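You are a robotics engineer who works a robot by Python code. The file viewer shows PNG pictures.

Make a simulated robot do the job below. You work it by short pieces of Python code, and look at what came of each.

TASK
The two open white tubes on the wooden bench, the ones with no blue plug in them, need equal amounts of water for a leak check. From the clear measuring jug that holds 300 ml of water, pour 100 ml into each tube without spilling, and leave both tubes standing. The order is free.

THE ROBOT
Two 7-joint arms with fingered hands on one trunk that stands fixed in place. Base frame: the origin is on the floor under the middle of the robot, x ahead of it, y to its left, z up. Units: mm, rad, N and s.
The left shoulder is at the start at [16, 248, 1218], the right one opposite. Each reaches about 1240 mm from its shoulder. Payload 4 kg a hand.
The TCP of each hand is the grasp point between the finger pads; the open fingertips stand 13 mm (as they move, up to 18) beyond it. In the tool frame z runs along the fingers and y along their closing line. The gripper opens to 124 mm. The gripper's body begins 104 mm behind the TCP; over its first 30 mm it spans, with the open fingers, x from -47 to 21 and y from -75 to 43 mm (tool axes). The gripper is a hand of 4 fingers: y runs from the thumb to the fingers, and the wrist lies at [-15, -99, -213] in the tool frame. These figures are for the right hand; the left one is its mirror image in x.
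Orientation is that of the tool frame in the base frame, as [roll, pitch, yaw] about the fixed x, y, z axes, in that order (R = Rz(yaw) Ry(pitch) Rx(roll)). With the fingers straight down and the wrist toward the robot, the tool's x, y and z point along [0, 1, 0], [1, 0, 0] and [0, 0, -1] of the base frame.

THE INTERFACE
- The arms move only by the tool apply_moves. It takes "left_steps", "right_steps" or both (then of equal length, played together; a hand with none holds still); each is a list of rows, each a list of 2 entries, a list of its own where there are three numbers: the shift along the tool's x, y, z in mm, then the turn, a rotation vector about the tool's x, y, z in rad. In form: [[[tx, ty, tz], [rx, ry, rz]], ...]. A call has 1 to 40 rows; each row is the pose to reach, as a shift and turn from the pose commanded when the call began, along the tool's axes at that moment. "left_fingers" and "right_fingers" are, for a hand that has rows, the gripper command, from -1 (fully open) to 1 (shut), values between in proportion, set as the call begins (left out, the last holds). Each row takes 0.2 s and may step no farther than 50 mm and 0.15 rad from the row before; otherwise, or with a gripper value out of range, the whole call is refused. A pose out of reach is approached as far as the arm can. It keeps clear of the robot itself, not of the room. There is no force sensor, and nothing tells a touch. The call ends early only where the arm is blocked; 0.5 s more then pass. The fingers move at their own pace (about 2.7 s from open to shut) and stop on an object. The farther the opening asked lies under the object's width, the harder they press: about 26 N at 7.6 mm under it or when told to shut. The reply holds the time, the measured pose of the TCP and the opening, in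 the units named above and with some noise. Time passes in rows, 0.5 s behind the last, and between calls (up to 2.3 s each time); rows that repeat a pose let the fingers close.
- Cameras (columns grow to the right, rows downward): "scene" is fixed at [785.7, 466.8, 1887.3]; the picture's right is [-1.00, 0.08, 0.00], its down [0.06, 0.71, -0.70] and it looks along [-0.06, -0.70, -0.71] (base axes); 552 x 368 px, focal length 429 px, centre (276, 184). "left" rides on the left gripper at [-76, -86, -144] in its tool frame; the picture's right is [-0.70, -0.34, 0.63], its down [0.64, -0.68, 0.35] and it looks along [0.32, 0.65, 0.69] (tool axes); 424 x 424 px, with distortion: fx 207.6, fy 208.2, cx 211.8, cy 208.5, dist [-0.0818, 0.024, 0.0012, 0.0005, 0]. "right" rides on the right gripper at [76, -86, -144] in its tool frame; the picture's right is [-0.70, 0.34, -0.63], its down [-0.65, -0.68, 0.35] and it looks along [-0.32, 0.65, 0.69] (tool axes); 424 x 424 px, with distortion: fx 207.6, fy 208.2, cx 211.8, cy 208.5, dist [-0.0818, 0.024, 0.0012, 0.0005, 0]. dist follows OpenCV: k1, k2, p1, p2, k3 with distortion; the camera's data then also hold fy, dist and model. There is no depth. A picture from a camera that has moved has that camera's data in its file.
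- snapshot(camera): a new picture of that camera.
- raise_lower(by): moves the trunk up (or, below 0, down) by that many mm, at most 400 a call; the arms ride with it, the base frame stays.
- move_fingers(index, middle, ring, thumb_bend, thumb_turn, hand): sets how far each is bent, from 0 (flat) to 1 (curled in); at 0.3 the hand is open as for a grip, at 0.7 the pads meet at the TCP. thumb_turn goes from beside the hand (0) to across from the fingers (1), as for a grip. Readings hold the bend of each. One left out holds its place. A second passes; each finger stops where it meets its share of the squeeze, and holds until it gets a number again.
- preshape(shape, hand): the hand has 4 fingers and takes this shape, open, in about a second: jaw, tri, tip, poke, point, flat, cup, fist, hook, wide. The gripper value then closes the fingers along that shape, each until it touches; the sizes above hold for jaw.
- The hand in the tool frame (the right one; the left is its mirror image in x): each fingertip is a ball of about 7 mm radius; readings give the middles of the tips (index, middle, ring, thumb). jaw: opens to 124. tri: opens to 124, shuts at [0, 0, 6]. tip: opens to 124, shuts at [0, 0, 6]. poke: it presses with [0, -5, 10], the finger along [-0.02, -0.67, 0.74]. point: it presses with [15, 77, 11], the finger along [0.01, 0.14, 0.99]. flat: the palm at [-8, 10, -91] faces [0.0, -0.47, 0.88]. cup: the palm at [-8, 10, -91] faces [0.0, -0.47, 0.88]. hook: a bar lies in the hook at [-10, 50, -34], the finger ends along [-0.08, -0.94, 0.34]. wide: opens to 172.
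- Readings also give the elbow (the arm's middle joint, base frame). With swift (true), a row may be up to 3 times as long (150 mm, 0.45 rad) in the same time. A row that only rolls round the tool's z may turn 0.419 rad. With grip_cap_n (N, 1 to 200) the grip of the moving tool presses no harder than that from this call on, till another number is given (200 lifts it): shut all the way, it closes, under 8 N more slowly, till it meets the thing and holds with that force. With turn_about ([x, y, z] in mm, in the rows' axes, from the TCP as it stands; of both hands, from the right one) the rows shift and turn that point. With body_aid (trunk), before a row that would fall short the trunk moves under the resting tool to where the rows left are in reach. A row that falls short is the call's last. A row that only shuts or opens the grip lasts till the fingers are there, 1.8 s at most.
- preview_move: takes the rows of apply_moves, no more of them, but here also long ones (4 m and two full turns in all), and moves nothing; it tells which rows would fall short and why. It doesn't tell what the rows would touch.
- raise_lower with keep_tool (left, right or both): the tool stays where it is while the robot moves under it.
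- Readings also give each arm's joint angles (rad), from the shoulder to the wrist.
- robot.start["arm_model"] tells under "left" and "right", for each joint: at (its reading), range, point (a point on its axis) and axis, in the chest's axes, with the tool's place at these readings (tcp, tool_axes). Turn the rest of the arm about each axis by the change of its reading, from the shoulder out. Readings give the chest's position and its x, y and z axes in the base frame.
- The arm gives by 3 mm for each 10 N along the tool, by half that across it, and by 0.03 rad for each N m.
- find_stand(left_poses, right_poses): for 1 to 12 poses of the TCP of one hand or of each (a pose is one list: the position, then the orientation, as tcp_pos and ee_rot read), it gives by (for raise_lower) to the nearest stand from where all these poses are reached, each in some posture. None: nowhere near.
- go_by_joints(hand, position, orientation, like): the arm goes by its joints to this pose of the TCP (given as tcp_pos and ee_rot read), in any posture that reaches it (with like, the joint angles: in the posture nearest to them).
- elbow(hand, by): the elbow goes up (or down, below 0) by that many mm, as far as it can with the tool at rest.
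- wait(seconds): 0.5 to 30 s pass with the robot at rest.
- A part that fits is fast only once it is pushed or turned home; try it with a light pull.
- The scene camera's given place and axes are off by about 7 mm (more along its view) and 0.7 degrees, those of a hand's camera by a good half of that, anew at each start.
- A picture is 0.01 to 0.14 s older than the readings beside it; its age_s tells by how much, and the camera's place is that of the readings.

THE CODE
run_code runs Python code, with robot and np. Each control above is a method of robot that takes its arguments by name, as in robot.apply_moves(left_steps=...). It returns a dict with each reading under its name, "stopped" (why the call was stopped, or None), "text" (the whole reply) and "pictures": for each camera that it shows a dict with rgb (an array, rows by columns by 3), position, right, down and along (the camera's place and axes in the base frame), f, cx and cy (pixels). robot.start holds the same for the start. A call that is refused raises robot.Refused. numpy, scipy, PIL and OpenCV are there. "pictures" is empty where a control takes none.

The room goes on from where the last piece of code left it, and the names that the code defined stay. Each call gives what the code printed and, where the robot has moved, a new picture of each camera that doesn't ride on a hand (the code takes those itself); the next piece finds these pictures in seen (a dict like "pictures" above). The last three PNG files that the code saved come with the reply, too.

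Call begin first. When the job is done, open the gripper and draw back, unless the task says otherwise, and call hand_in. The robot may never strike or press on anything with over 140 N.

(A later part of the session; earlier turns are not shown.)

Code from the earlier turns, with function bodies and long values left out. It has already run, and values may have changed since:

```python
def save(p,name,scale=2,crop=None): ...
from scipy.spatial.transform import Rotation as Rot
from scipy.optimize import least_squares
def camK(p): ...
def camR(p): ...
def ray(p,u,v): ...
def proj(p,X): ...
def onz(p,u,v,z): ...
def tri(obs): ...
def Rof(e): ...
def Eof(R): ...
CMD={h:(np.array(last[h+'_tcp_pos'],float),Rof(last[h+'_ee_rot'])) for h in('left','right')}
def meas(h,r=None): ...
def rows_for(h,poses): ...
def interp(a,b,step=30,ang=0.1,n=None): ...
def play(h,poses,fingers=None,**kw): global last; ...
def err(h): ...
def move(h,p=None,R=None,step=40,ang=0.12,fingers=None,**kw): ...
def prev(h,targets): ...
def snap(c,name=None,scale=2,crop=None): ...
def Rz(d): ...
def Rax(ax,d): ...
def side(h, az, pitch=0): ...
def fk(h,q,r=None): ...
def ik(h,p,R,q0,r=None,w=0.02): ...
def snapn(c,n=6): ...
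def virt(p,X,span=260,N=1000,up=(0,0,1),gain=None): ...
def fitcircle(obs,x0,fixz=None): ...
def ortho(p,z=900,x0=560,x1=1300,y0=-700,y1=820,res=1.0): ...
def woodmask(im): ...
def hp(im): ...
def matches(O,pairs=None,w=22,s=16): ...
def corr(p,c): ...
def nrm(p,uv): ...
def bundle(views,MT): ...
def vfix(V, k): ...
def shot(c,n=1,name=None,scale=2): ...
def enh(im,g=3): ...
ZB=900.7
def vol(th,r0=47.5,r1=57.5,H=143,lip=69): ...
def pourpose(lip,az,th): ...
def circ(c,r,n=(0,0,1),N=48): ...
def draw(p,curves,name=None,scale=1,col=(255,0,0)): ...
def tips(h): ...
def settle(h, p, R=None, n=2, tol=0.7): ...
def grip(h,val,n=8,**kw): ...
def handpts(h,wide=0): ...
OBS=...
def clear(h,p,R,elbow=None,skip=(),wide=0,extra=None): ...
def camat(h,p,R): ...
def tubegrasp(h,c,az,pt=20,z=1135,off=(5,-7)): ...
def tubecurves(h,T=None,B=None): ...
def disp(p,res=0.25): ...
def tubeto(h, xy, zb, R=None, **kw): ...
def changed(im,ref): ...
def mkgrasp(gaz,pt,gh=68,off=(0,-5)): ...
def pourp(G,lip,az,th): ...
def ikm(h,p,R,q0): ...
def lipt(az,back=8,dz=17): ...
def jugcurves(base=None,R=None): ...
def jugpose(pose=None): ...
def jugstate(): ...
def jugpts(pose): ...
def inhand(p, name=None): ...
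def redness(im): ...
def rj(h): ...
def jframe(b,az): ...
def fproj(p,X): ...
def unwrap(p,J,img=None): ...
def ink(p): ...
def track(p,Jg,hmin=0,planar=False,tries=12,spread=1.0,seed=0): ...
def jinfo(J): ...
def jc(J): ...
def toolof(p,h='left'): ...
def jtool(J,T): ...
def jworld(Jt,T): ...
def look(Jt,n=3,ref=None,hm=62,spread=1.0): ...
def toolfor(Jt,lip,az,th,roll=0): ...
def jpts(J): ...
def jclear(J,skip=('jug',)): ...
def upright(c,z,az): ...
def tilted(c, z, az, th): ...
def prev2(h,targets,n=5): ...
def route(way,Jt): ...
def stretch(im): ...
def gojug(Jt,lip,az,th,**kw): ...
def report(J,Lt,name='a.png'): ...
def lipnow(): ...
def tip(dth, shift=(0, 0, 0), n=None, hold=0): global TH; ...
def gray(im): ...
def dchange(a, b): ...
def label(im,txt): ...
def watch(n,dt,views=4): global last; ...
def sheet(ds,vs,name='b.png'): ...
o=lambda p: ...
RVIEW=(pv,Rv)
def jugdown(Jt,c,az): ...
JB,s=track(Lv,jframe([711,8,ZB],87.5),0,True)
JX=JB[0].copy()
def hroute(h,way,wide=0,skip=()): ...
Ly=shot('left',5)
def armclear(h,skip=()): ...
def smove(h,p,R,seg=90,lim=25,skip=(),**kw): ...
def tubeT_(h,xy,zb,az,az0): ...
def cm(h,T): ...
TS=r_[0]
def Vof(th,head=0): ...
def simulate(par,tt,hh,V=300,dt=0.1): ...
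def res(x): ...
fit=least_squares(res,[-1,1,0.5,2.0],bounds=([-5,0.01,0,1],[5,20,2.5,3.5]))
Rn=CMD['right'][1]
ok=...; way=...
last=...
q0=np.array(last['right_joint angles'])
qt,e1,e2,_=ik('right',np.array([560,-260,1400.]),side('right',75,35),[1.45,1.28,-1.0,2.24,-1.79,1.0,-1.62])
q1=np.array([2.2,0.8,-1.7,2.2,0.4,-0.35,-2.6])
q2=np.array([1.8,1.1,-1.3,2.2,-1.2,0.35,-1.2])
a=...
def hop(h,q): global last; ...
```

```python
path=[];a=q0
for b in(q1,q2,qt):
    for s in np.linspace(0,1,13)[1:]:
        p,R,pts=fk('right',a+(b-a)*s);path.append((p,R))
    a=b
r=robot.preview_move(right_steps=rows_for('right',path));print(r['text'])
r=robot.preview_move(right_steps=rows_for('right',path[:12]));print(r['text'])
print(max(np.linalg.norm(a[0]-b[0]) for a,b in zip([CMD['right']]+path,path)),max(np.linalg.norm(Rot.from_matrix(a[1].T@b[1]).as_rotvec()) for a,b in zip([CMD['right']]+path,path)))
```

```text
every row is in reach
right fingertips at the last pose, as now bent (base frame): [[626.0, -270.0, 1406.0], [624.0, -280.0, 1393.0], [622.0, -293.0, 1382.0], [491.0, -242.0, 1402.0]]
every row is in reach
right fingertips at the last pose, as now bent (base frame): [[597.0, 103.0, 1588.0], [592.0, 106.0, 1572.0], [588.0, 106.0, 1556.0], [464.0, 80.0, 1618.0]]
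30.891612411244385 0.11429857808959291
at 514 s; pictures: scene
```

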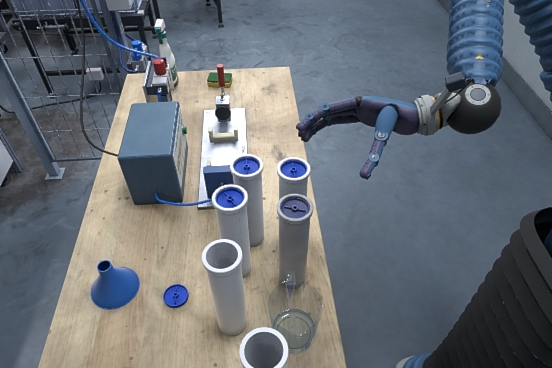

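```python
for i in range(0,36,12):
    play('right',path[i:i+12]);print(last['right_tcp_pos'],last['right_joint angles'],last['right_elbow'],err('right'))
way=[(np.array([520,-250,1300.]),side('right',90,40)),(np.array([530,-100,1150.]),RVIEW[1]),(np.array([550,20,1040.]),RVIEW[1]),RVIEW]
prev2('right',way,8)
```

```text
[527.8, 89.0, 1600.2] [2.246, 0.799, -1.721, 2.213, 0.405, -0.356, -2.581] [317.6, -594.2, 1536.3] (array([-5.788, -0.963,  3.482]), array([-0.356, -0.379, -0.113]))
[522.0, -56.5, 1556.5] [2.485, 1.061, -2.077, 2.211, 0.093, 0.145, -2.361] [196.2, -687.3, 1511.5] (array([-2.627, -0.381,  2.694]), array([-0.429,  0.012,  0.243]))
[557.5, -261.7, 1402.2] [2.873, 1.342, -2.463, 2.288, -1.56, 0.679, -1.503] [73.3, -749.6, 1433.0] (array([-2.502, -1.701,  2.2  ]), array([-0.156, -0.387,  0.097]))
every row is in reach
at 527 s; pictures: scene
```

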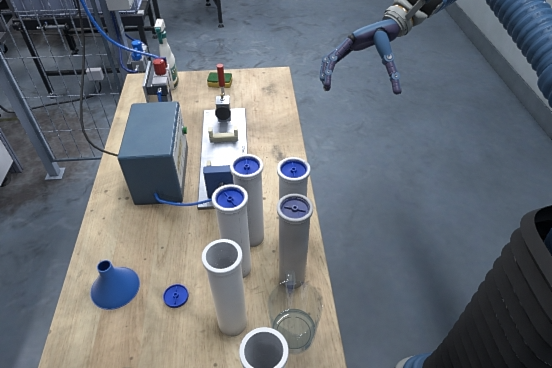

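```python
last=robot.elbow(hand='right',by=-170);print(last['right_elbow'],last['right_joint angles'],err('right'),last['stopped'])
last=robot.preshape(shape='fist',hand='right')
move('right',[520,-250,1300],side('right',90,40))
G=mkgrasp(-31,3,gh=64,off=(5,-16))
pre=(G[0]-115*G[1][:,2]+[0,0,15],G[1])
way=[(np.array([620,250,1180.]),side('left',-65,25)),(np.array([610,90,1125.]),side('left',-48,18)),pre]
m=hroute('left',way,wide=8)
if prev2('left',way+[G],8) and min(m.values())>15:
    last=robot.preshape(shape='wide',hand='left');grip('left',-0.56,5)
    for w in way: move('left',*w,step=30)
Lp=shot('left',4)
J,s=track(Lp,JB,0,True);print(jinfo(J),s,jinfo(JB))
draw(virt(Lp,JX+[0,0,75],span=260,gain=1.5),jc(JB),'a.png')
```

```text
[165.5, -744.4, 1262.5] [1.131, 1.299, -0.536, 2.288, -1.693, 1.091, -1.532] (array([-2.702, -1.001,  3.8  ]), array([-0.298, -0.249,  0.181])) None
right at [518.0, -249.9, 1302.7] err [-2.   0.1  2.7] [ 0.193 -0.315  0.264] q [0.923, 1.41, -0.555, 2.337, -1.504, 0.874, -1.902] elbow [111.5, -754.5, 1266.0] w 0.1
left route clearance {'S': 54, 'jug': 46, 'scale': 27, 'bench': 42}
every row is in reach
left width 134.3 [0.27, 0.28, 0.27, 0.38, 0.97] [[-7.9, 74.4, 1.5], [8.4, 74.0, 1.8], [24.9, 74.7, -4.1], [0.1, -74.1, -1.7]] [598.5, 431.6, 1152.1]
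left at [619.0, 251.8, 1181.8] err [-1.   1.8  1.8] [-0.087 -0.295  0.033] q [0.45, 1.223, -0.41, 2.346, 0.728, -0.749, 1.972] elbow [123.6, 734.3, 1142.4] w 134.3
left at [609.7, 90.7, 1125.7] err [-0.3  0.7  0.7] [ 0.301 -0.198  0.275] q [0.442, 0.654, -0.632, 2.457, -0.044, -1.3, 2.201] elbow [217.4, 546.1, 923.9] w 134.3
left at [621.8, 56.8, 986.2] err [-1.763  0.182  0.481] [ 0.154 -0.209 -0.061] q [0.122, 0.405, -0.716, 2.206, -0.862, -1.084, 2.609] elbow [98.7, 431.7, 819.3] w 134.3
{'base': array([712.4,   8.1, 900.7]), 'lip': array([ 715.4,   78. , 1045.7]), 'tilt': np.float64(-0.0), 'roll': np.float64(0.0), 'az': np.float64(87.5)} 0.5633941 {'base': array([710.9,  10. , 900.7]), 'lip': array([ 712.6,   80. , 1045.7]), 'tilt': np.float64(-0.0), 'roll': np.float64(0.0), 'az': np.float64(88.6)}
at 551 s; pictures: scene, a.png
```

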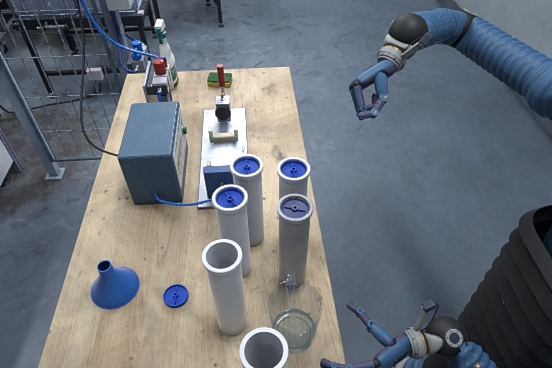

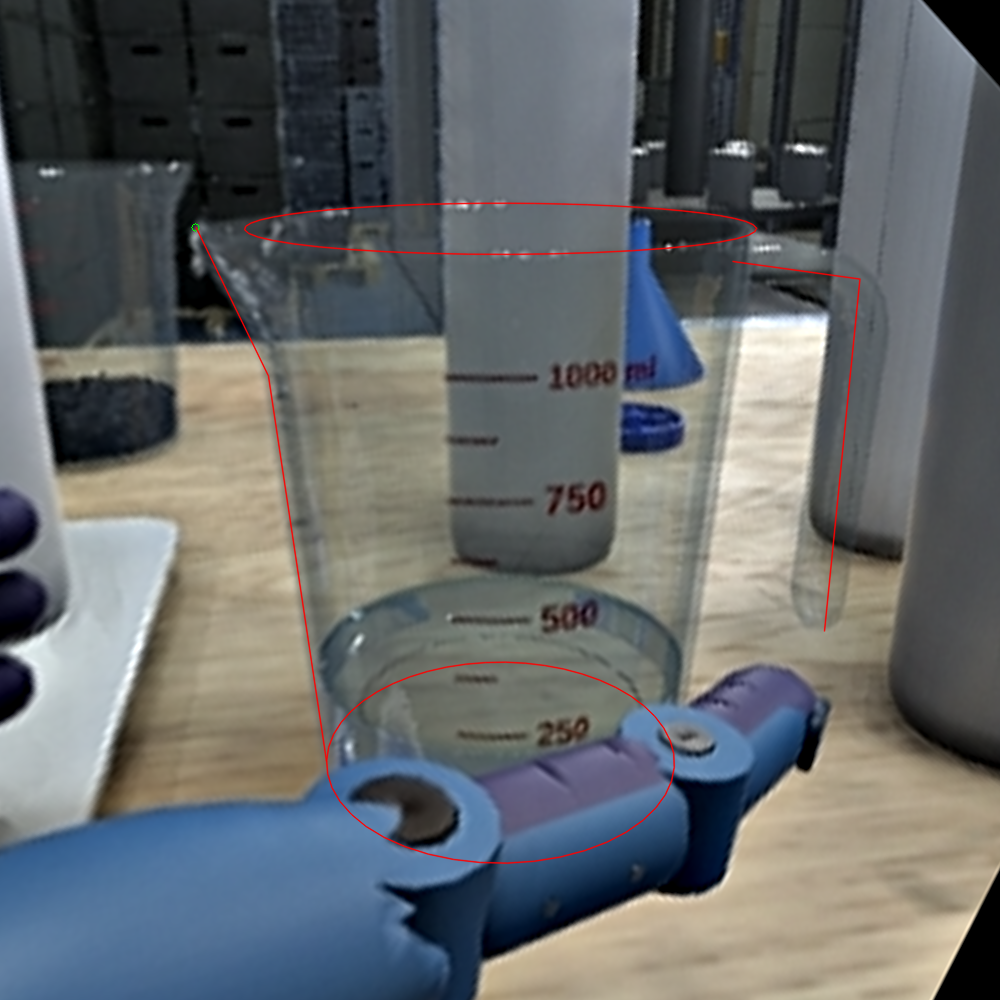

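```python
JX=np.array([711.6,9,ZB]);JB=jframe(JX,88)
G=mkgrasp(-31,3,gh=64,off=(5,-16.5))
e=np.array([-1,1.5,1])
move('left',G[0]-35*G[1][:,2]-e+[0,0,2],G[1],step=15)
move('left',G[0]-e,G[1],step=8);settle('left',*G)
Lp=shot('left',4);J,s=track(Lp,JB,62);print(jinfo(J),s)
JT0=jtool(J,toolof(Lp))
grip('left',1,14,grip_cap_n=200)
Lq,JT,J=look(JT0)
GC=CMD['left'];GM=meas('left')
move('left',CMD['left'][0]+[0,2,15],step=5)
last=robot.wait(seconds=2)
Ls,JT,J=look(JT,ref=JT0,spread=2);print(last['left_fingertips'],last['left_bend'])
Ss=shot('scene',4)
cv_=jc(J)+tips('left')
save(np.hstack([draw(virt(Ls,J[0]+[0,0,75],span=230,gain=1.5,N=800),cv_),draw(virt(Ss,J[0]+[-20,0,75],span=280,gain=1.5,N=800),cv_)]),'a.png',1)
```

```text
left at [694.7, 13.9, 968.1] err [0.492 1.182 0.568] [ 0.154 -0.209 -0.061] q [0.232, 0.307, -0.735, 2.019, -0.869, -1.042, 2.635] elbow [152.3, 380.9, 816.9] w 134.3
left at [722.3, -2.8, 965.9] err [-1.868  2.484  2.2  ] [ 0.073 -0.153 -0.058] q [0.278, 0.265, -0.738, 1.946, -0.869, -1.025, 2.641] elbow [173.0, 362.7, 816.9] w 134.4
left settled [723.5, -3.8, 964.0] [-3.0, 1.513, 2.741]
{'base': array([711.4,   7.2, 901.8]), 'lip': array([ 714.5,   77.7, 1046.5]), 'tilt': np.float64(0.2), 'roll': np.float64(-0.5), 'az': np.float64(86.5)} 0.5756385
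left width 108.3 [0.33, 0.36, 0.35, 0.36, 0.98] [[-7.1, 63.9, 5.2], [9.1, 60.6, 5.2], [25.9, 61.2, -0.2], [0.6, -61.1, 3.5]] [723.5, -3.8, 964.5]
score 0.59 slip mm [ 1.3 -0.7  1.8] deg [-0.5  0.8 -0.2] | world {'base': [714.6, 5.8, 900.7], 'lip': [718.5, 75.9, 1045.6], 'tilt': 0.1, 'roll': 0.1, 'az': 87.0}
left at [724.4, -2.6, 980.3] err [-0.404  1.552  2.2  ] [-0.089  0.14  -0.112] q [0.291, 0.265, -0.733, 1.967, -0.831, -1.045, 2.611] elbow [180.5, 359.9, 821.9] w 108.4
score 0.58 slip mm [ 1.6 -0.9  1.9] deg [-0.3  1.7 -0.4] | world {'base': [713.0, 8.7, 915.5], 'lip': [719.7, 78.2, 1060.5], 'tilt': -0.1, 'roll': 1.1, 'az': 86.8}
[[-7.5, 63.5, 5.1], [9.4, 59.2, 6.6], [25.7, 60.7, 0.2], [-1.1, -62.1, 3.3]] [0.33, 0.36, 0.35, 0.36, 0.98]
at 563 s; pictures: scene, a.png
```

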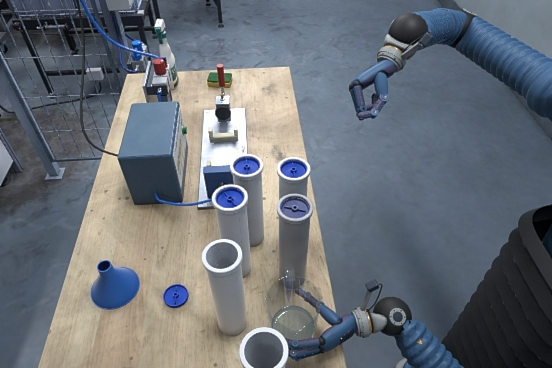

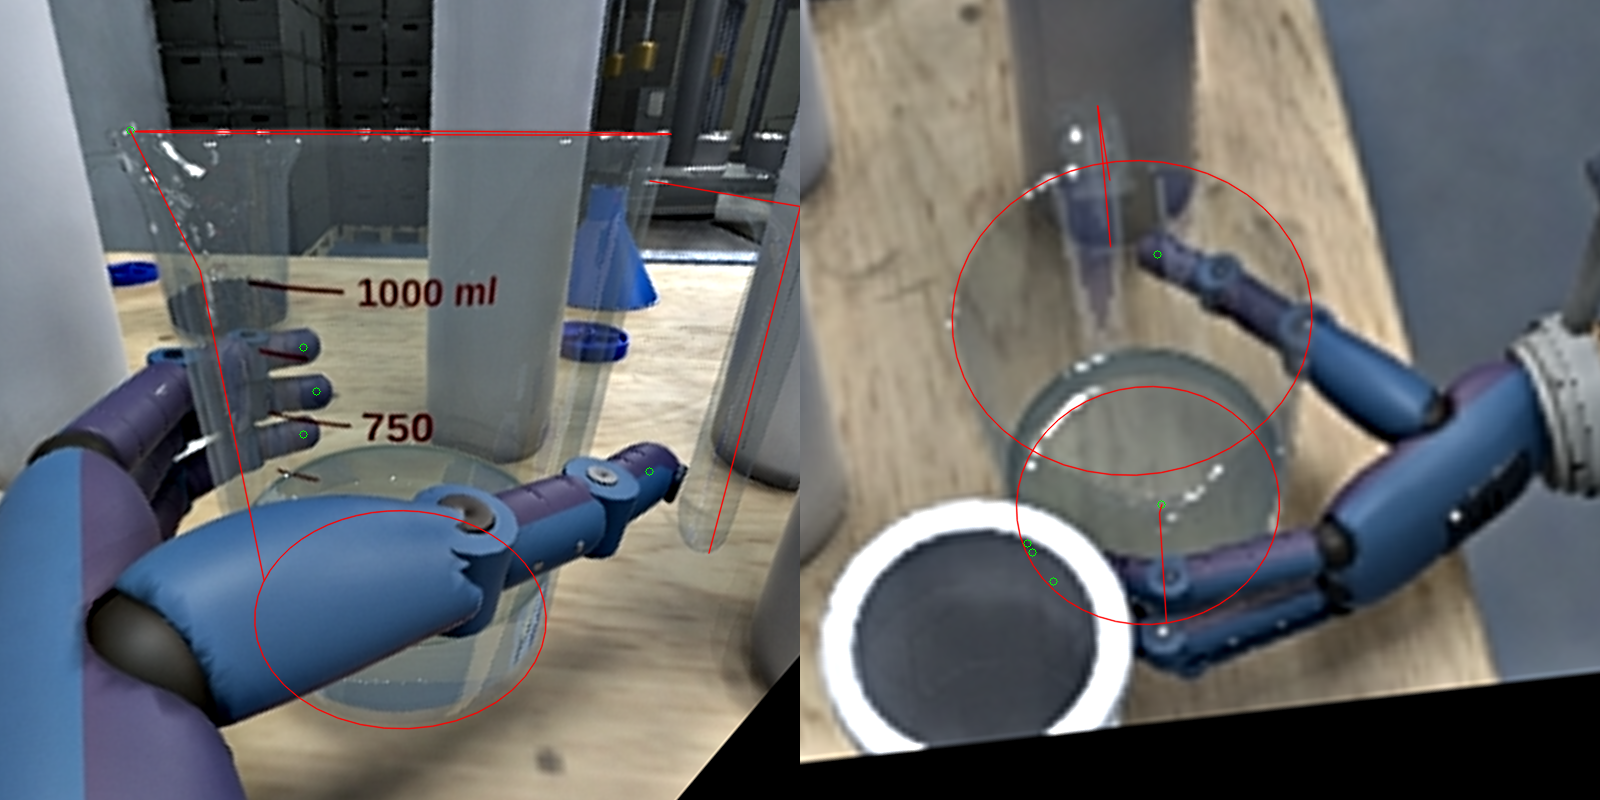

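```python
JT1=JT;JT_=JT;PAZ=-18
way=[upright([703,22],950,88),tilted([680,40],1050,78,8),tilted([650,60],1200,65,22),tilted([628,122],1280,30,27),tilted([622,203],1290,PAZ,30),toolfor(JT,lipt(PAZ,55,50),PAZ,48)]
end=[toolfor(JT,lipt(PAZ,-8,20),PAZ,62),toolfor(JT,lipt(PAZ,-8,18),PAZ,78)]
c=route(way[1:],JT)
if prev2('left',way+end,5) and c>10:
    for w in way: move('left',*w,step=18,ang=0.06)
    Lt,JT_,J=look(JT_,ref=JT1,n=3,spread=1.5)
    way=[(np.array([530,-100,1150.]),RVIEW[1]),(np.array([550,20,1040.]),RVIEW[1]),RVIEW]
    if prev2('right',way,8):
        for w in way: move('right',*w,step=30)
    Lt,JT_,J=look(JT_,ref=JT1,n=3);report(J,Lt)
for th,bk,dz in((56,0,28),(60,-6,22),(63,-10,18),(66,-10,17),(72,-10,16)):
    T=toolfor(JT_,lipt(PAZ,bk,dz),PAZ,th);print(th,bk,dz,clear('left',*T,wide=-6,skip=('jug',)),jclear(jworld(JT_,T)))
```

```text
hand {'scale': 17, 'P2': 36, 'S': 54, 'bench': 32} jug {'A': 48, 'scale': 22, 'P2': 10, 'S': 51}
every row is in reach
56 0 28 {'S': 7} {'S': 17}
60 -6 22 {'S': 4} {'S': 12}
63 -10 18 {'S': 2} {'S': 9}
66 -10 17 {'S': 3} {'S': 11}
72 -10 16 {'S': 5} {'S': 14}
at 563 s; pictures: scene
```

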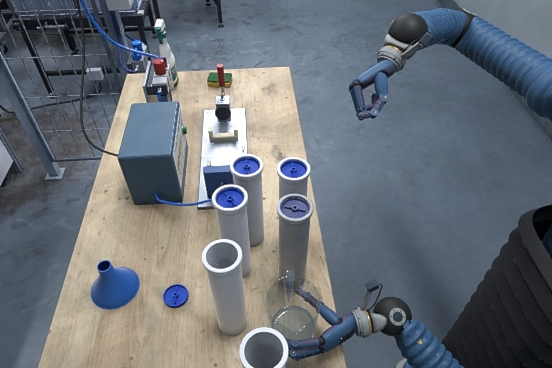

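```python
way=[upright([703,24],950,88),tilted([680,42],1050,78,8),tilted([650,60],1200,65,22),tilted([628,122],1280,30,27),tilted([622,203],1290,PAZ,30),toolfor(JT,lipt(PAZ,55,50),PAZ,48)]
move('left',*way[0],step=10)
c=route(way[1:],JT)
if c>15:
    for w in way[1:]: move('left',*w,step=18,ang=0.06)
    Lt,JT_,J=look(JT_,ref=JT1,n=3,spread=1.5)
    way=[(np.array([530,-100,1150.]),RVIEW[1]),(np.array([550,20,1040.]),RVIEW[1]),RVIEW]
    if prev2('right',way,8):
        for w in way: move('right',*w,step=30)
    Lt,JT_,J=look(JT_,ref=JT1,n=3);report(J,Lt)
```

```text
left at [714.3, 15.6, 1016.9] err [-0.173  2.1    2.426] [ 0.109 -0.091 -0.058] q [0.293, 0.283, -0.714, 2.039, -0.817, -1.082, 2.569] elbow [182.0, 369.8, 825.2] w 108.5
hand {'scale': 51, 'P2': 53, 'S': 54, 'bench': 65} jug {'A': 64, 'scale': 32, 'P2': 26, 'S': 51}
left at [689.2, 32.9, 1053.0] err [-0.28   3.208  2.116] [-0.013  0.083 -0.133] q [0.286, 0.389, -0.665, 2.159, -0.56, -0.986, 2.59] elbow [178.2, 421.8, 839.9] w 109.0
left at [656.4, 47.0, 1204.4] err [-0.285  0.661  1.106] [ 0.167 -0.148  0.04 ] q [0.452, 0.478, -0.553, 2.349, -0.026, -1.082, 2.564] elbow [243.6, 470.1, 891.7] w 109.0
left at [625.1, 107.9, 1285.2] err [-0.821  0.763  1.086] [ 0.119 -0.121  0.323] q [0.719, 0.97, -0.606, 2.238, 1.169, -0.524, 2.157] elbow [238.7, 667.2, 1084.4] w 107.5
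left at [609.4, 195.2, 1294.9] err [-0.38   0.67   0.308] [-0.025 -0.054  0.247] q [0.815, 0.815, -0.496, 1.763, 2.409, -1.306, 1.052] elbow [302.9, 613.8, 1068.6] w 107.6
left at [617.9, 218.2, 1262.3] err [-1.036  2.249 -0.327] [ 0.25  -0.08  -0.066] q [0.806, 0.874, -0.562, 1.728, 2.454, -1.361, 1.258] elbow [280.6, 635.7, 1078.3] w 107.5
score 0.57 slip mm [ 0.4 -0.4  0.9] deg [0.1 1.1 0.1] | world {'base': [582.9, 240.4, 1213.3], 'lip': [728.7, 190.8, 1260.3], 'tilt': 47.2, 'roll': 0.7, 'az': -18.6}
every row is in reach
right at [527.9, -99.6, 1153.0] err [-2.1  0.4  3. ] [-0.081 -0.312  0.267] q [0.724, 1.063, -0.756, 2.515, -2.473, 0.965, -1.197] elbow [211.8, -691.9, 1109.9] w 0.1
right at [547.6, 18.3, 1041.6] err [-2.4 -1.7  1.6] [-0.081 -0.312  0.267] q [0.616, 0.738, -0.93, 2.389, -2.838, 1.049, -1.199] elbow [262.8, -576.9, 982.3] w 0.1
right at [589.0, 68.7, 1005.0] err [-1.  -1.3  0. ] [-0.194 -0.289  0.21 ] q [0.456, 0.494, -0.778, 2.246, -2.862, 1.066, -1.456] elbow [241.2, -471.3, 888.4] w 0.1
score 0.55 slip mm [ 0.8 -0.7  0.8] deg [ 0.3  1.2 -0.3] | world {'base': [580.9, 243.6, 1211.7], 'lip': [726.7, 192.9, 1257.6], 'tilt': 47.6, 'roll': 0.8, 'az': -18.9}
lip rel. tube [-56.1  17.7  50.6] jug clear {'S': 52} hand {'S': 59}
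at 587 s; pictures: scene, a.png
```

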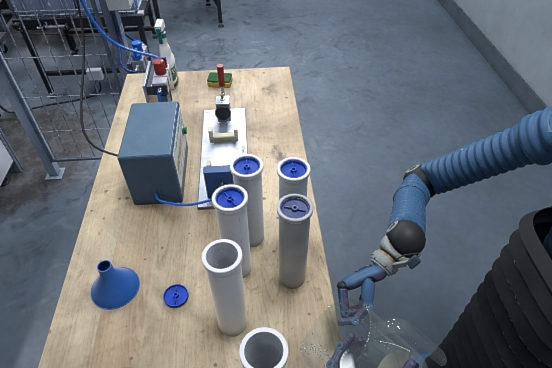

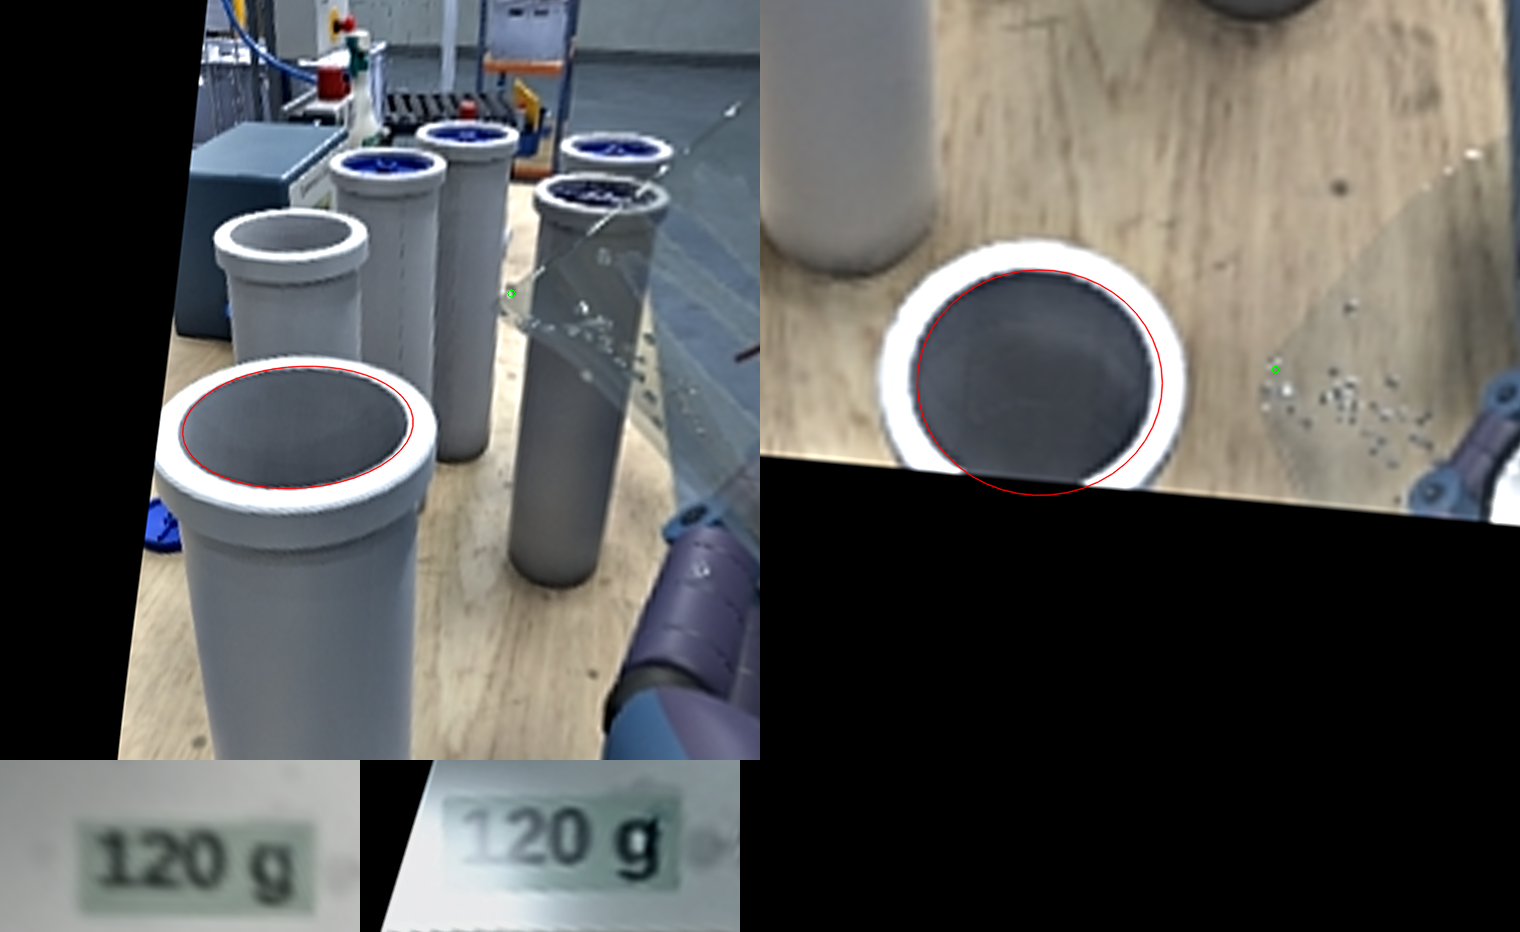

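```python
TS=TS+[1.3,0,0];OBS['S']=(TS[:2],40,1206);JT=JT_
fit2=least_squares(lambda x:res([*x,2.5]),[-1,0.5,0.5]);print(fit2.x,np.std(fit2.fun),np.std(fit.fun));par2=[*fit2.x,2.5]
for th1,ramp,hold in((70.5,3.6,2),(71,3.6,2),(71,4.4,2),(71.5,4.4,1.5)):
    for par in(fit.x,par2):
        o_=[]
        for d in(-1,0,1):
            ts,o,q=simulate([par[0]+d,*par[1:]],[0,ramp,ramp+hold,ramp+hold+1,ramp+hold+4],[62,th1,th1,65,65],V=193.5);o_.append((round(o[-1]),round(q.max())))
        print(th1,ramp,hold,o_)
side_=np.array([-1.2,-3.8,0])
gojug(JT,lipt(PAZ,22,38)+side_,PAZ,54,step=10,ang=0.03)
gojug(JT,lipt(PAZ,3,23)+side_,PAZ,60,step=6,ang=0.02);TH=60.0
last=robot.wait(seconds=1)
Lt,JT_,J=look(JT_,ref=JT1,n=3);report(J,Lt)
```

```text
[-1.743  0.559  0.607] 2.2237119787842015 2.1947428642574773
70.5 3.6 2 [(50, 32), (63, 32), (75, 32)]
70.5 3.6 2 [(50, 30), (62, 31), (75, 31)]
71 3.6 2 [(57, 34), (69, 34), (81, 34)]
71 3.6 2 [(56, 32), (68, 33), (81, 33)]
71 4.4 2 [(57, 28), (69, 28), (82, 28)]
71 4.4 2 [(56, 27), (69, 27), (81, 27)]
71.5 4.4 1.5 [(61, 29), (74, 29), (86, 29)]
71.5 4.4 1.5 [(60, 28), (73, 28), (85, 28)]
left at [652.7, 200.7, 1263.3] err [-1.458  1.113  2.456] [-0.14  -0.099  0.03 ] q [0.867, 0.831, -0.623, 1.658, 2.443, -1.356, 1.351] elbow [310.4, 616.5, 1086.3] w 107.9
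left at [674.0, 196.3, 1259.7] err [-0.608  3.358  2.318] [-0.231 -0.112  0.064] q [0.904, 0.808, -0.66, 1.609, 2.443, -1.379, 1.435] elbow [321.9, 606.7, 1089.3] w 108.1
score 0.57 slip mm [ 1.7 -0.4  1. ] deg [ 0.2  2.1 -0.3] | world {'base': [625.8, 221.2, 1216.1], 'lip': [777.8, 170.0, 1229.8], 'tilt': 59.4, 'roll': 0.2, 'az': -18.6}
lip rel. tube [-6.4 -5.1 22.7] jug clear {'S': 16} hand {'S': 12}
at 593 s; pictures: scene, a.png
```

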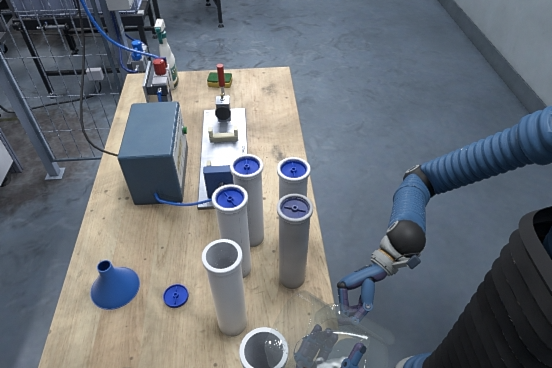

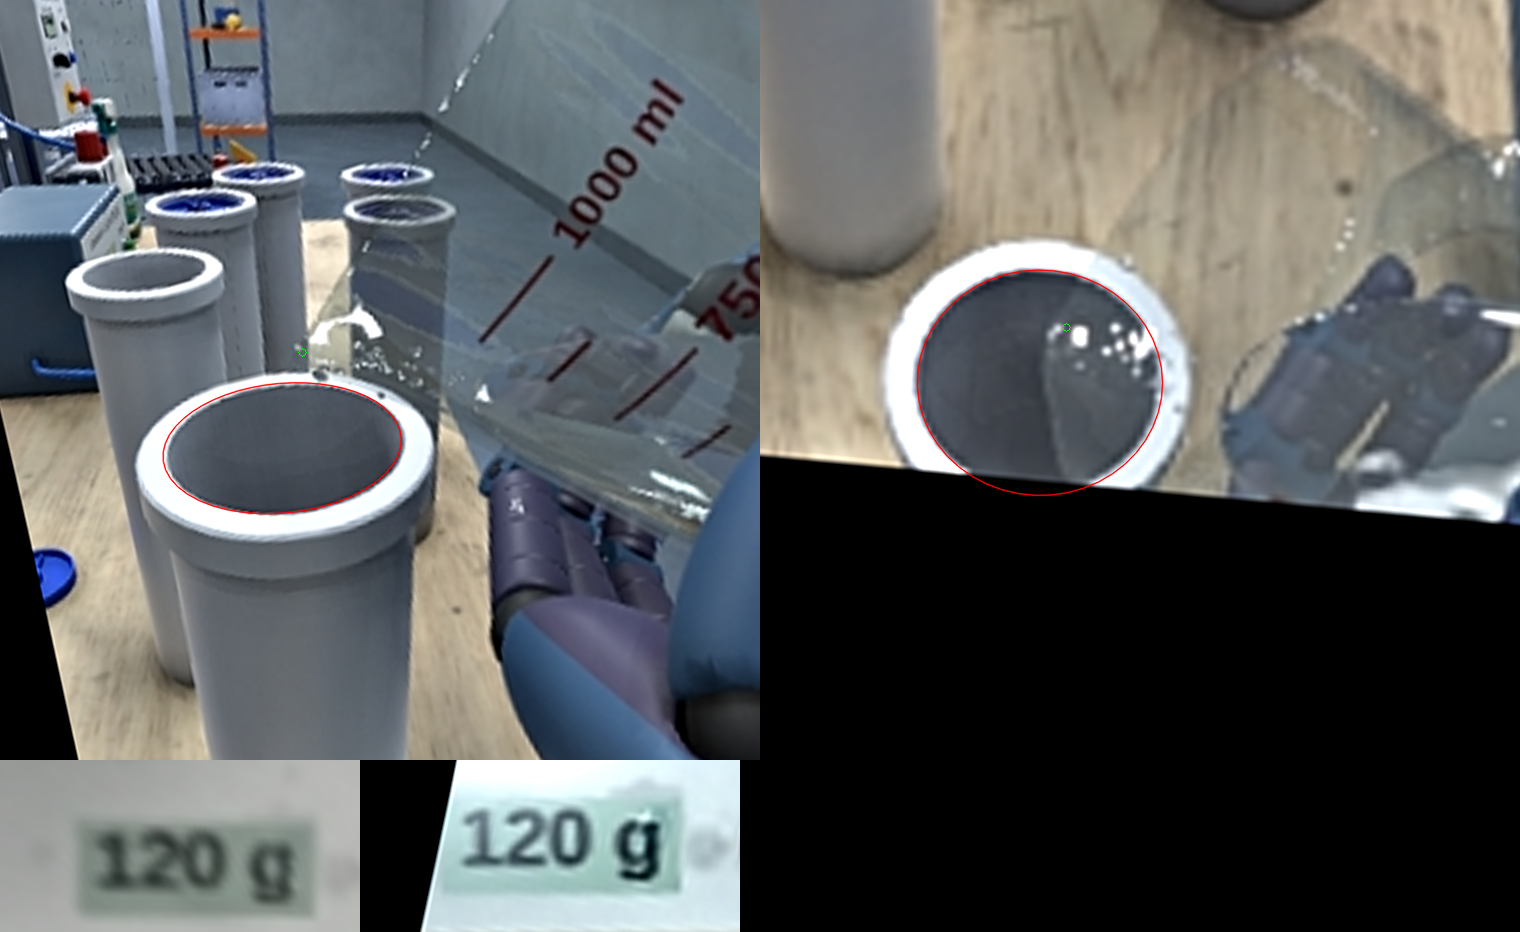

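```python
tip(3,(4*np.cos(np.radians(PAZ)),4*np.sin(np.radians(PAZ)),-3),n=6)
PB0=(CMD['left'],lipnow(),TH)
HIST=[[0.0],[TH]]
def pulse(keys):
    # keys: (time, tilt, forward offset, height offset); one call, rows of 0.2 s
    global TH
    (p,R),L,th0=PB0;ax=Rz(PAZ)@[0,1,0];fw=Rz(PAZ)@[1,0,0];k=np.array(keys,float)
    ps=[];t0=HIST[0][-1]
    for t in np.arange(0.2,k[-1,0]+1e-6,0.2):
        th,f,z=[np.interp(t,k[:,0],k[:,i]) for i in(1,2,3)];D=Rax(ax,th-th0)
        ps.append((L+fw*f+[0,0,z]+D@(p-L),D@R));HIST[0].append(t0+t);HIST[1].append(th)
    assert len(ps)<=40
    ta=last['time_s'];play('left',ps);TH=k[-1,1];HIST[0].append(HIST[0][-1]+4);HIST[1].append(TH);print('took',last['time_s']-ta,len(ps))
pulse([(0,63,0,0),(1.2,65.2,0,-1),(2.4,67.2,-4,-2),(5.2,72,-4,-3),(6.8,72,2,-3),(7.6,65.5,2,-1)])
d2,v2=watch(4,1,2);sheet(d2,v2)
Ru=shot('right',4);save(np.hstack([o(Ru),np.pad(virt(v2[-1],[740,185,920],span=220,N=733)['rgb'],((0,o(Ru).shape[0]-733),(0,0),(0,0)))]) if callable(o) else Ru['rgb'],'a.png',1)
```

```text
TH cmd 63.00 meas 62.7 t 594.1
took 8.199999999999932 38
at 607 s; pictures: scene, b.png, a.png
```

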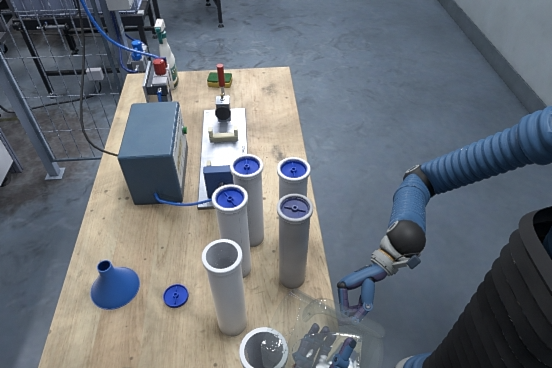

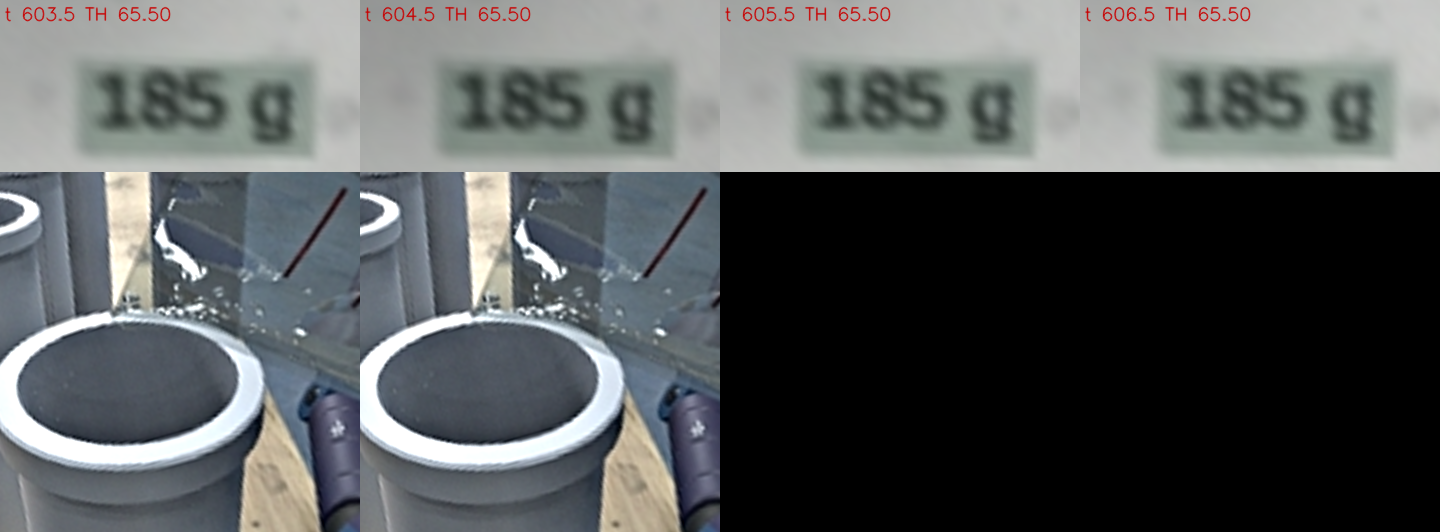

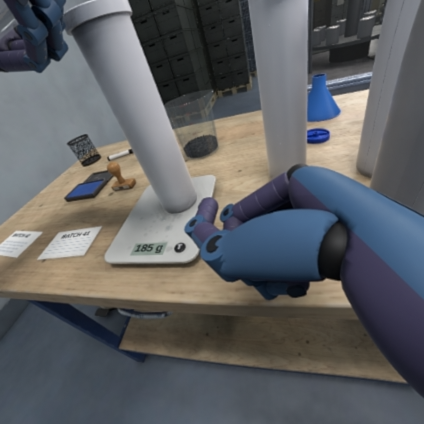

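```python
from scipy.optimize import brentq
def total(par,d,keys=None):
    tt=list(HIST[0]);hh=list(HIST[1])
    if keys:
        t0=tt[-1];tt+=[t0+k[0] for k in keys[1:]];hh+=[k[1] for k in keys[1:]];tt.append(tt[-1]+4);hh.append(hh[-1])
    ts,o_,q=simulate([par[0]+d,*par[1:]],tt,hh,V=193.5,dt=0.05);return o_[-1],q[ts>HIST[0][-1]].max() if keys else 0
def keys2(th): return [(0,65.5,2,-1),(1.6,70.4,2,-3),(3.6,th,-3,-4),(5.2,th,2,-4),(6.2,68,2,-2)]
for par in(fit.x,par2,[par2[0],par2[1]*0.5,par2[2],2.5]):
    d=brentq(lambda d:total(par,d)[0]-65,-4,4);print(round(d,2),[(th,np.round(total(par,d,keys2(th)),1).tolist()) for th in(74,74.5,75,75.5)])
osc=lambda p:ortho(p,z=920.5,x0=640,x1=880,y0=100,y1=300,res=0.3)[0]
Lt=shot('left',4)
save(np.hstack([osc(Ly),osc(Ru),osc(Lt)]),'a.png',0.9)
```

```text
-1.24 [(74, [89.5, 16.8]), (74.5, [94.8, 20.7]), (75, [100.2, 24.3]), (75.5, [105.5, 27.7])]
-1.18 [(74, [90.1, 15.5]), (74.5, [95.2, 19.0]), (75, [100.4, 22.4]), (75.5, [105.6, 25.8])]
-0.46 [(74, [91.2, 14.1]), (74.5, [96.1, 17.3]), (75, [101.0, 20.5]), (75.5, [106.0, 23.8])]
at 607 s; pictures: a.png
```

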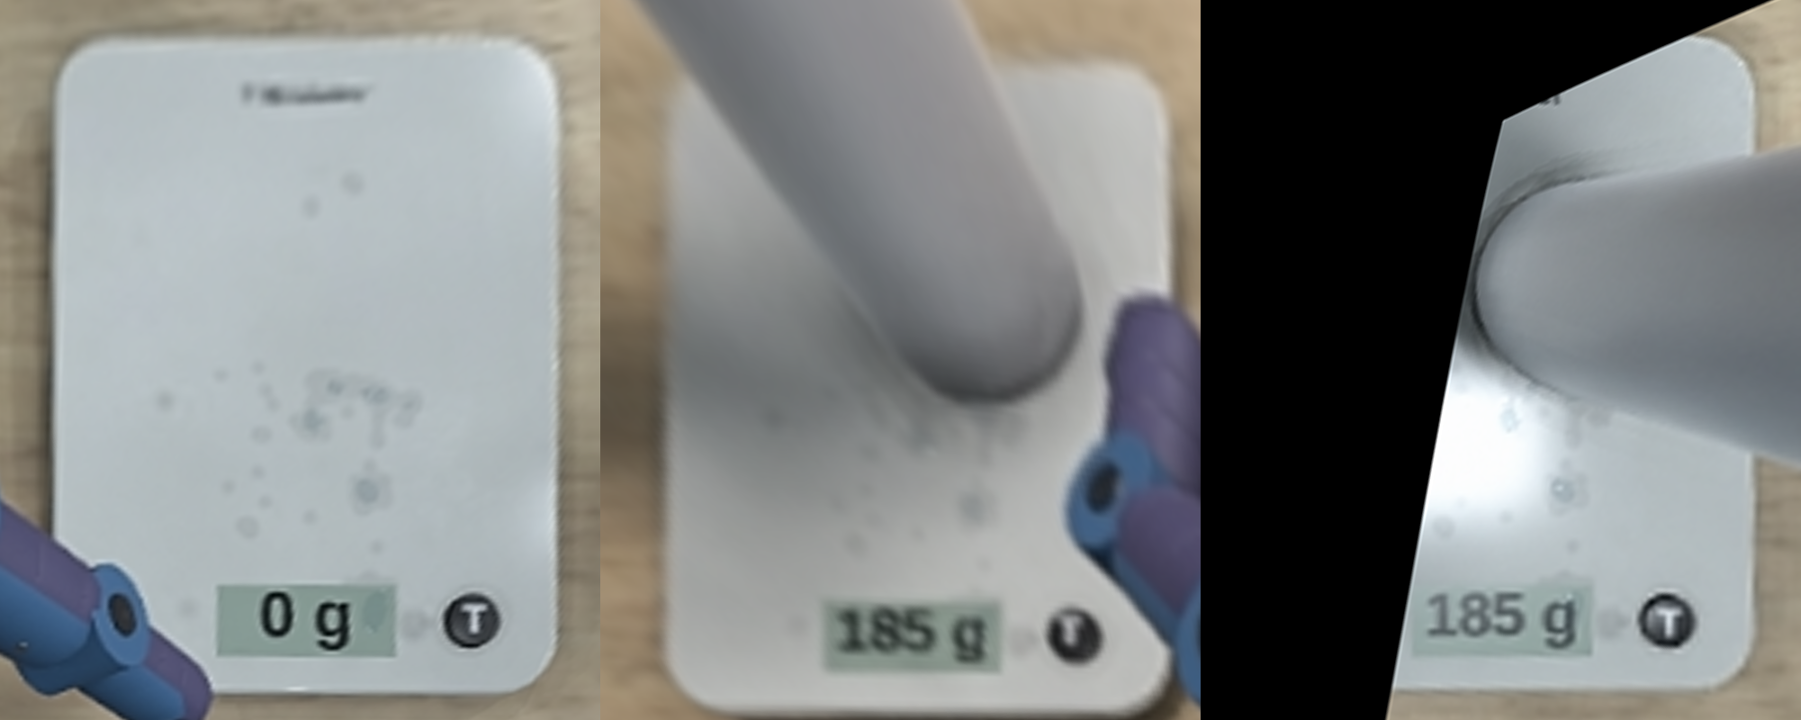

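```python
(p,R),L,th0=PB0;D=Rax(Rz(PAZ)@[0,1,0],77-th0)
if prev2('left',[(L+D@(p-L),D@R)],10):
    pulse(keys2(74.9))
    d2,v2=watch(4,1,2);sheet(d2,v2)
    Ru=shot('right',4);Lt=shot('left',4)
    save(np.hstack([osc(Ly),osc(Ru),osc(Lt)]),'a.png',0.9)
```

```text
every row is in reach
took 7.100000000000023 31
at 619 s; pictures: scene, b.png, a.png
```

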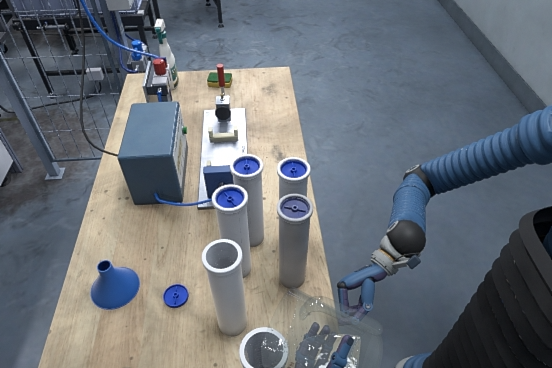

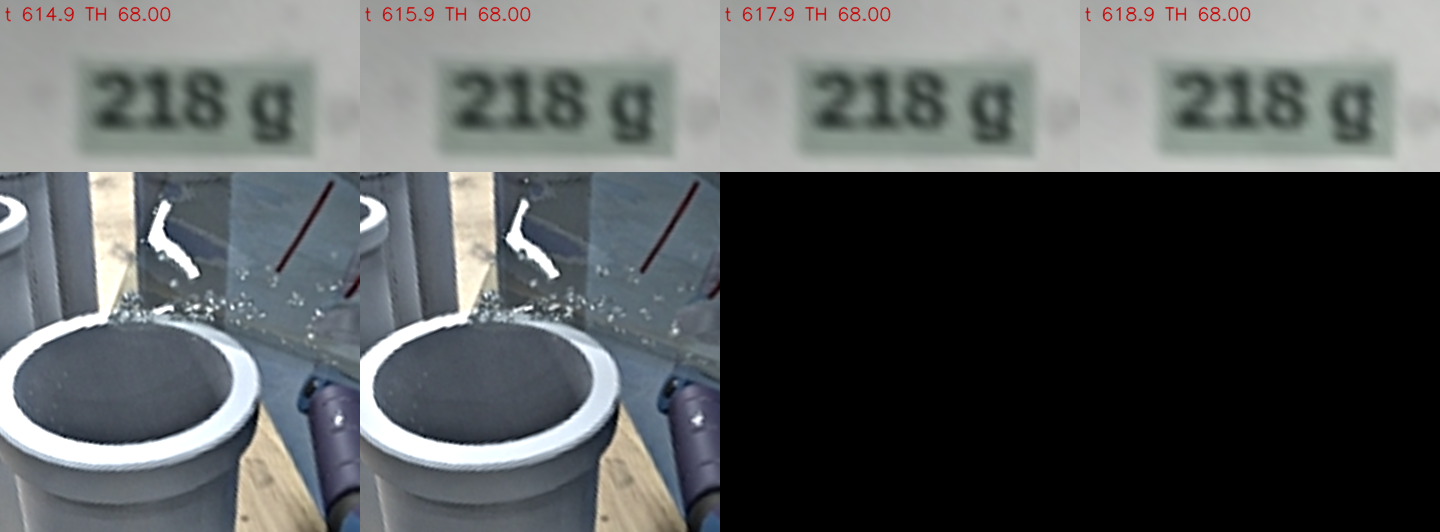

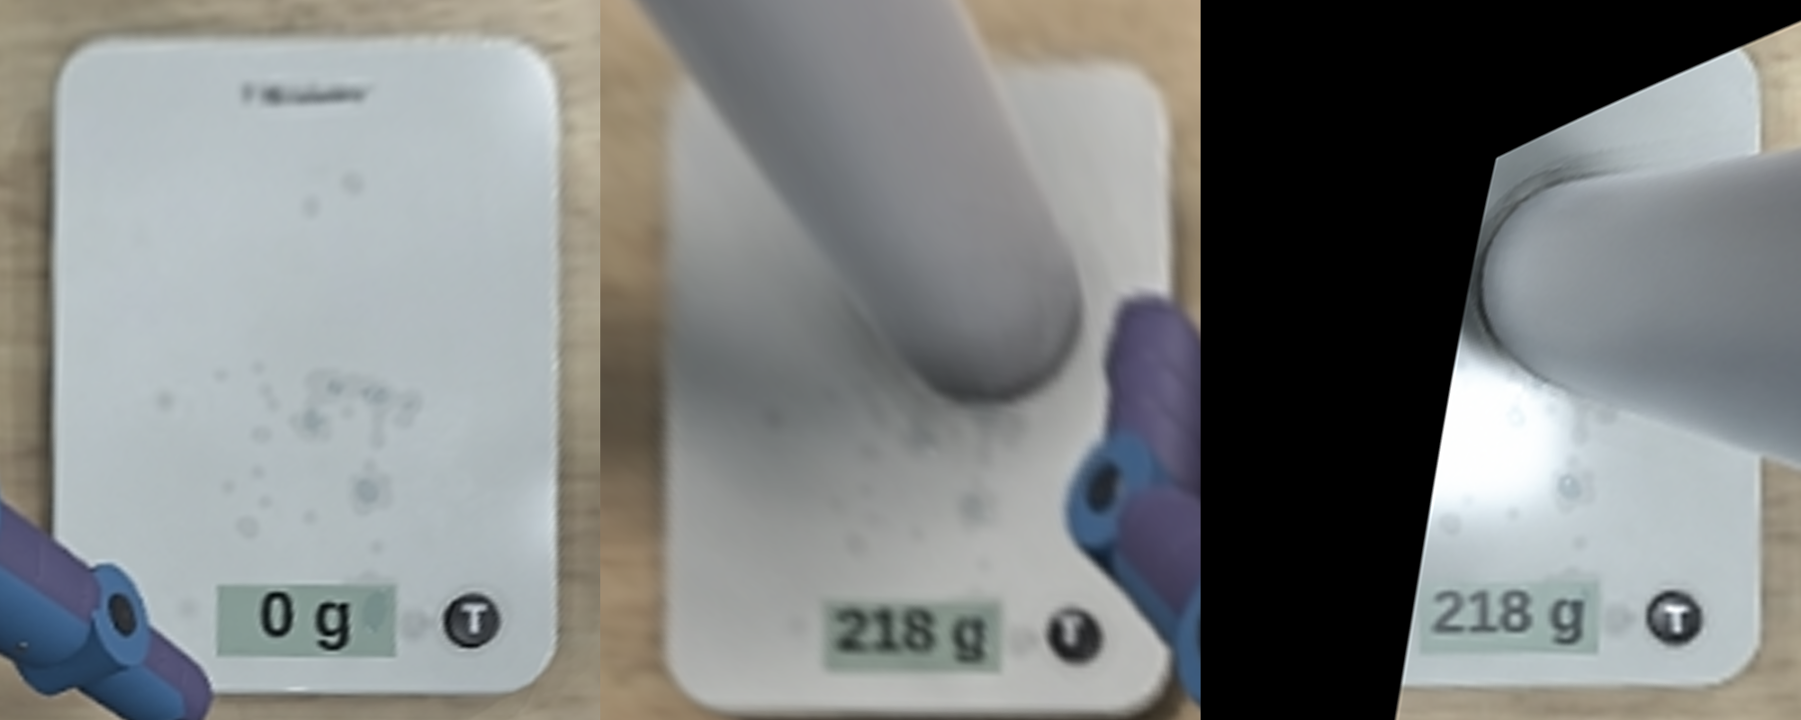

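```python
def keys3(th): return [(0,68,2,-2),(1.6,73.6,3,-4),(2.4,th,3,-4),(3.4,th,3,-4),(4.4,69,3,-2)]
sol=[]
for par in(fit.x,par2,[par2[0],par2[1]*0.5,par2[2],2.5]):
    d=brentq(lambda d:total(par,d)[0]-98,-4,4);th=brentq(lambda th:total(par,d,keys3(th))[0]-102.3,73.7,78);sol.append(th);print(round(d,2),th)
pulse(keys3(float(np.mean(sol))))
d2,v2=watch(4,1,2);sheet(d2,v2)
Ru=shot('right',4);Lt=shot('left',4)
save(np.hstack([osc(Ly),osc(Ru),osc(Lt)]),'a.png',0.9)
```

```text
-1.34 75.06794993251232
-1.3 74.95139620537981
-0.63 74.65782347810911
took 4.800000000000068 22
at 628 s; pictures: scene, b.png, a.png
```

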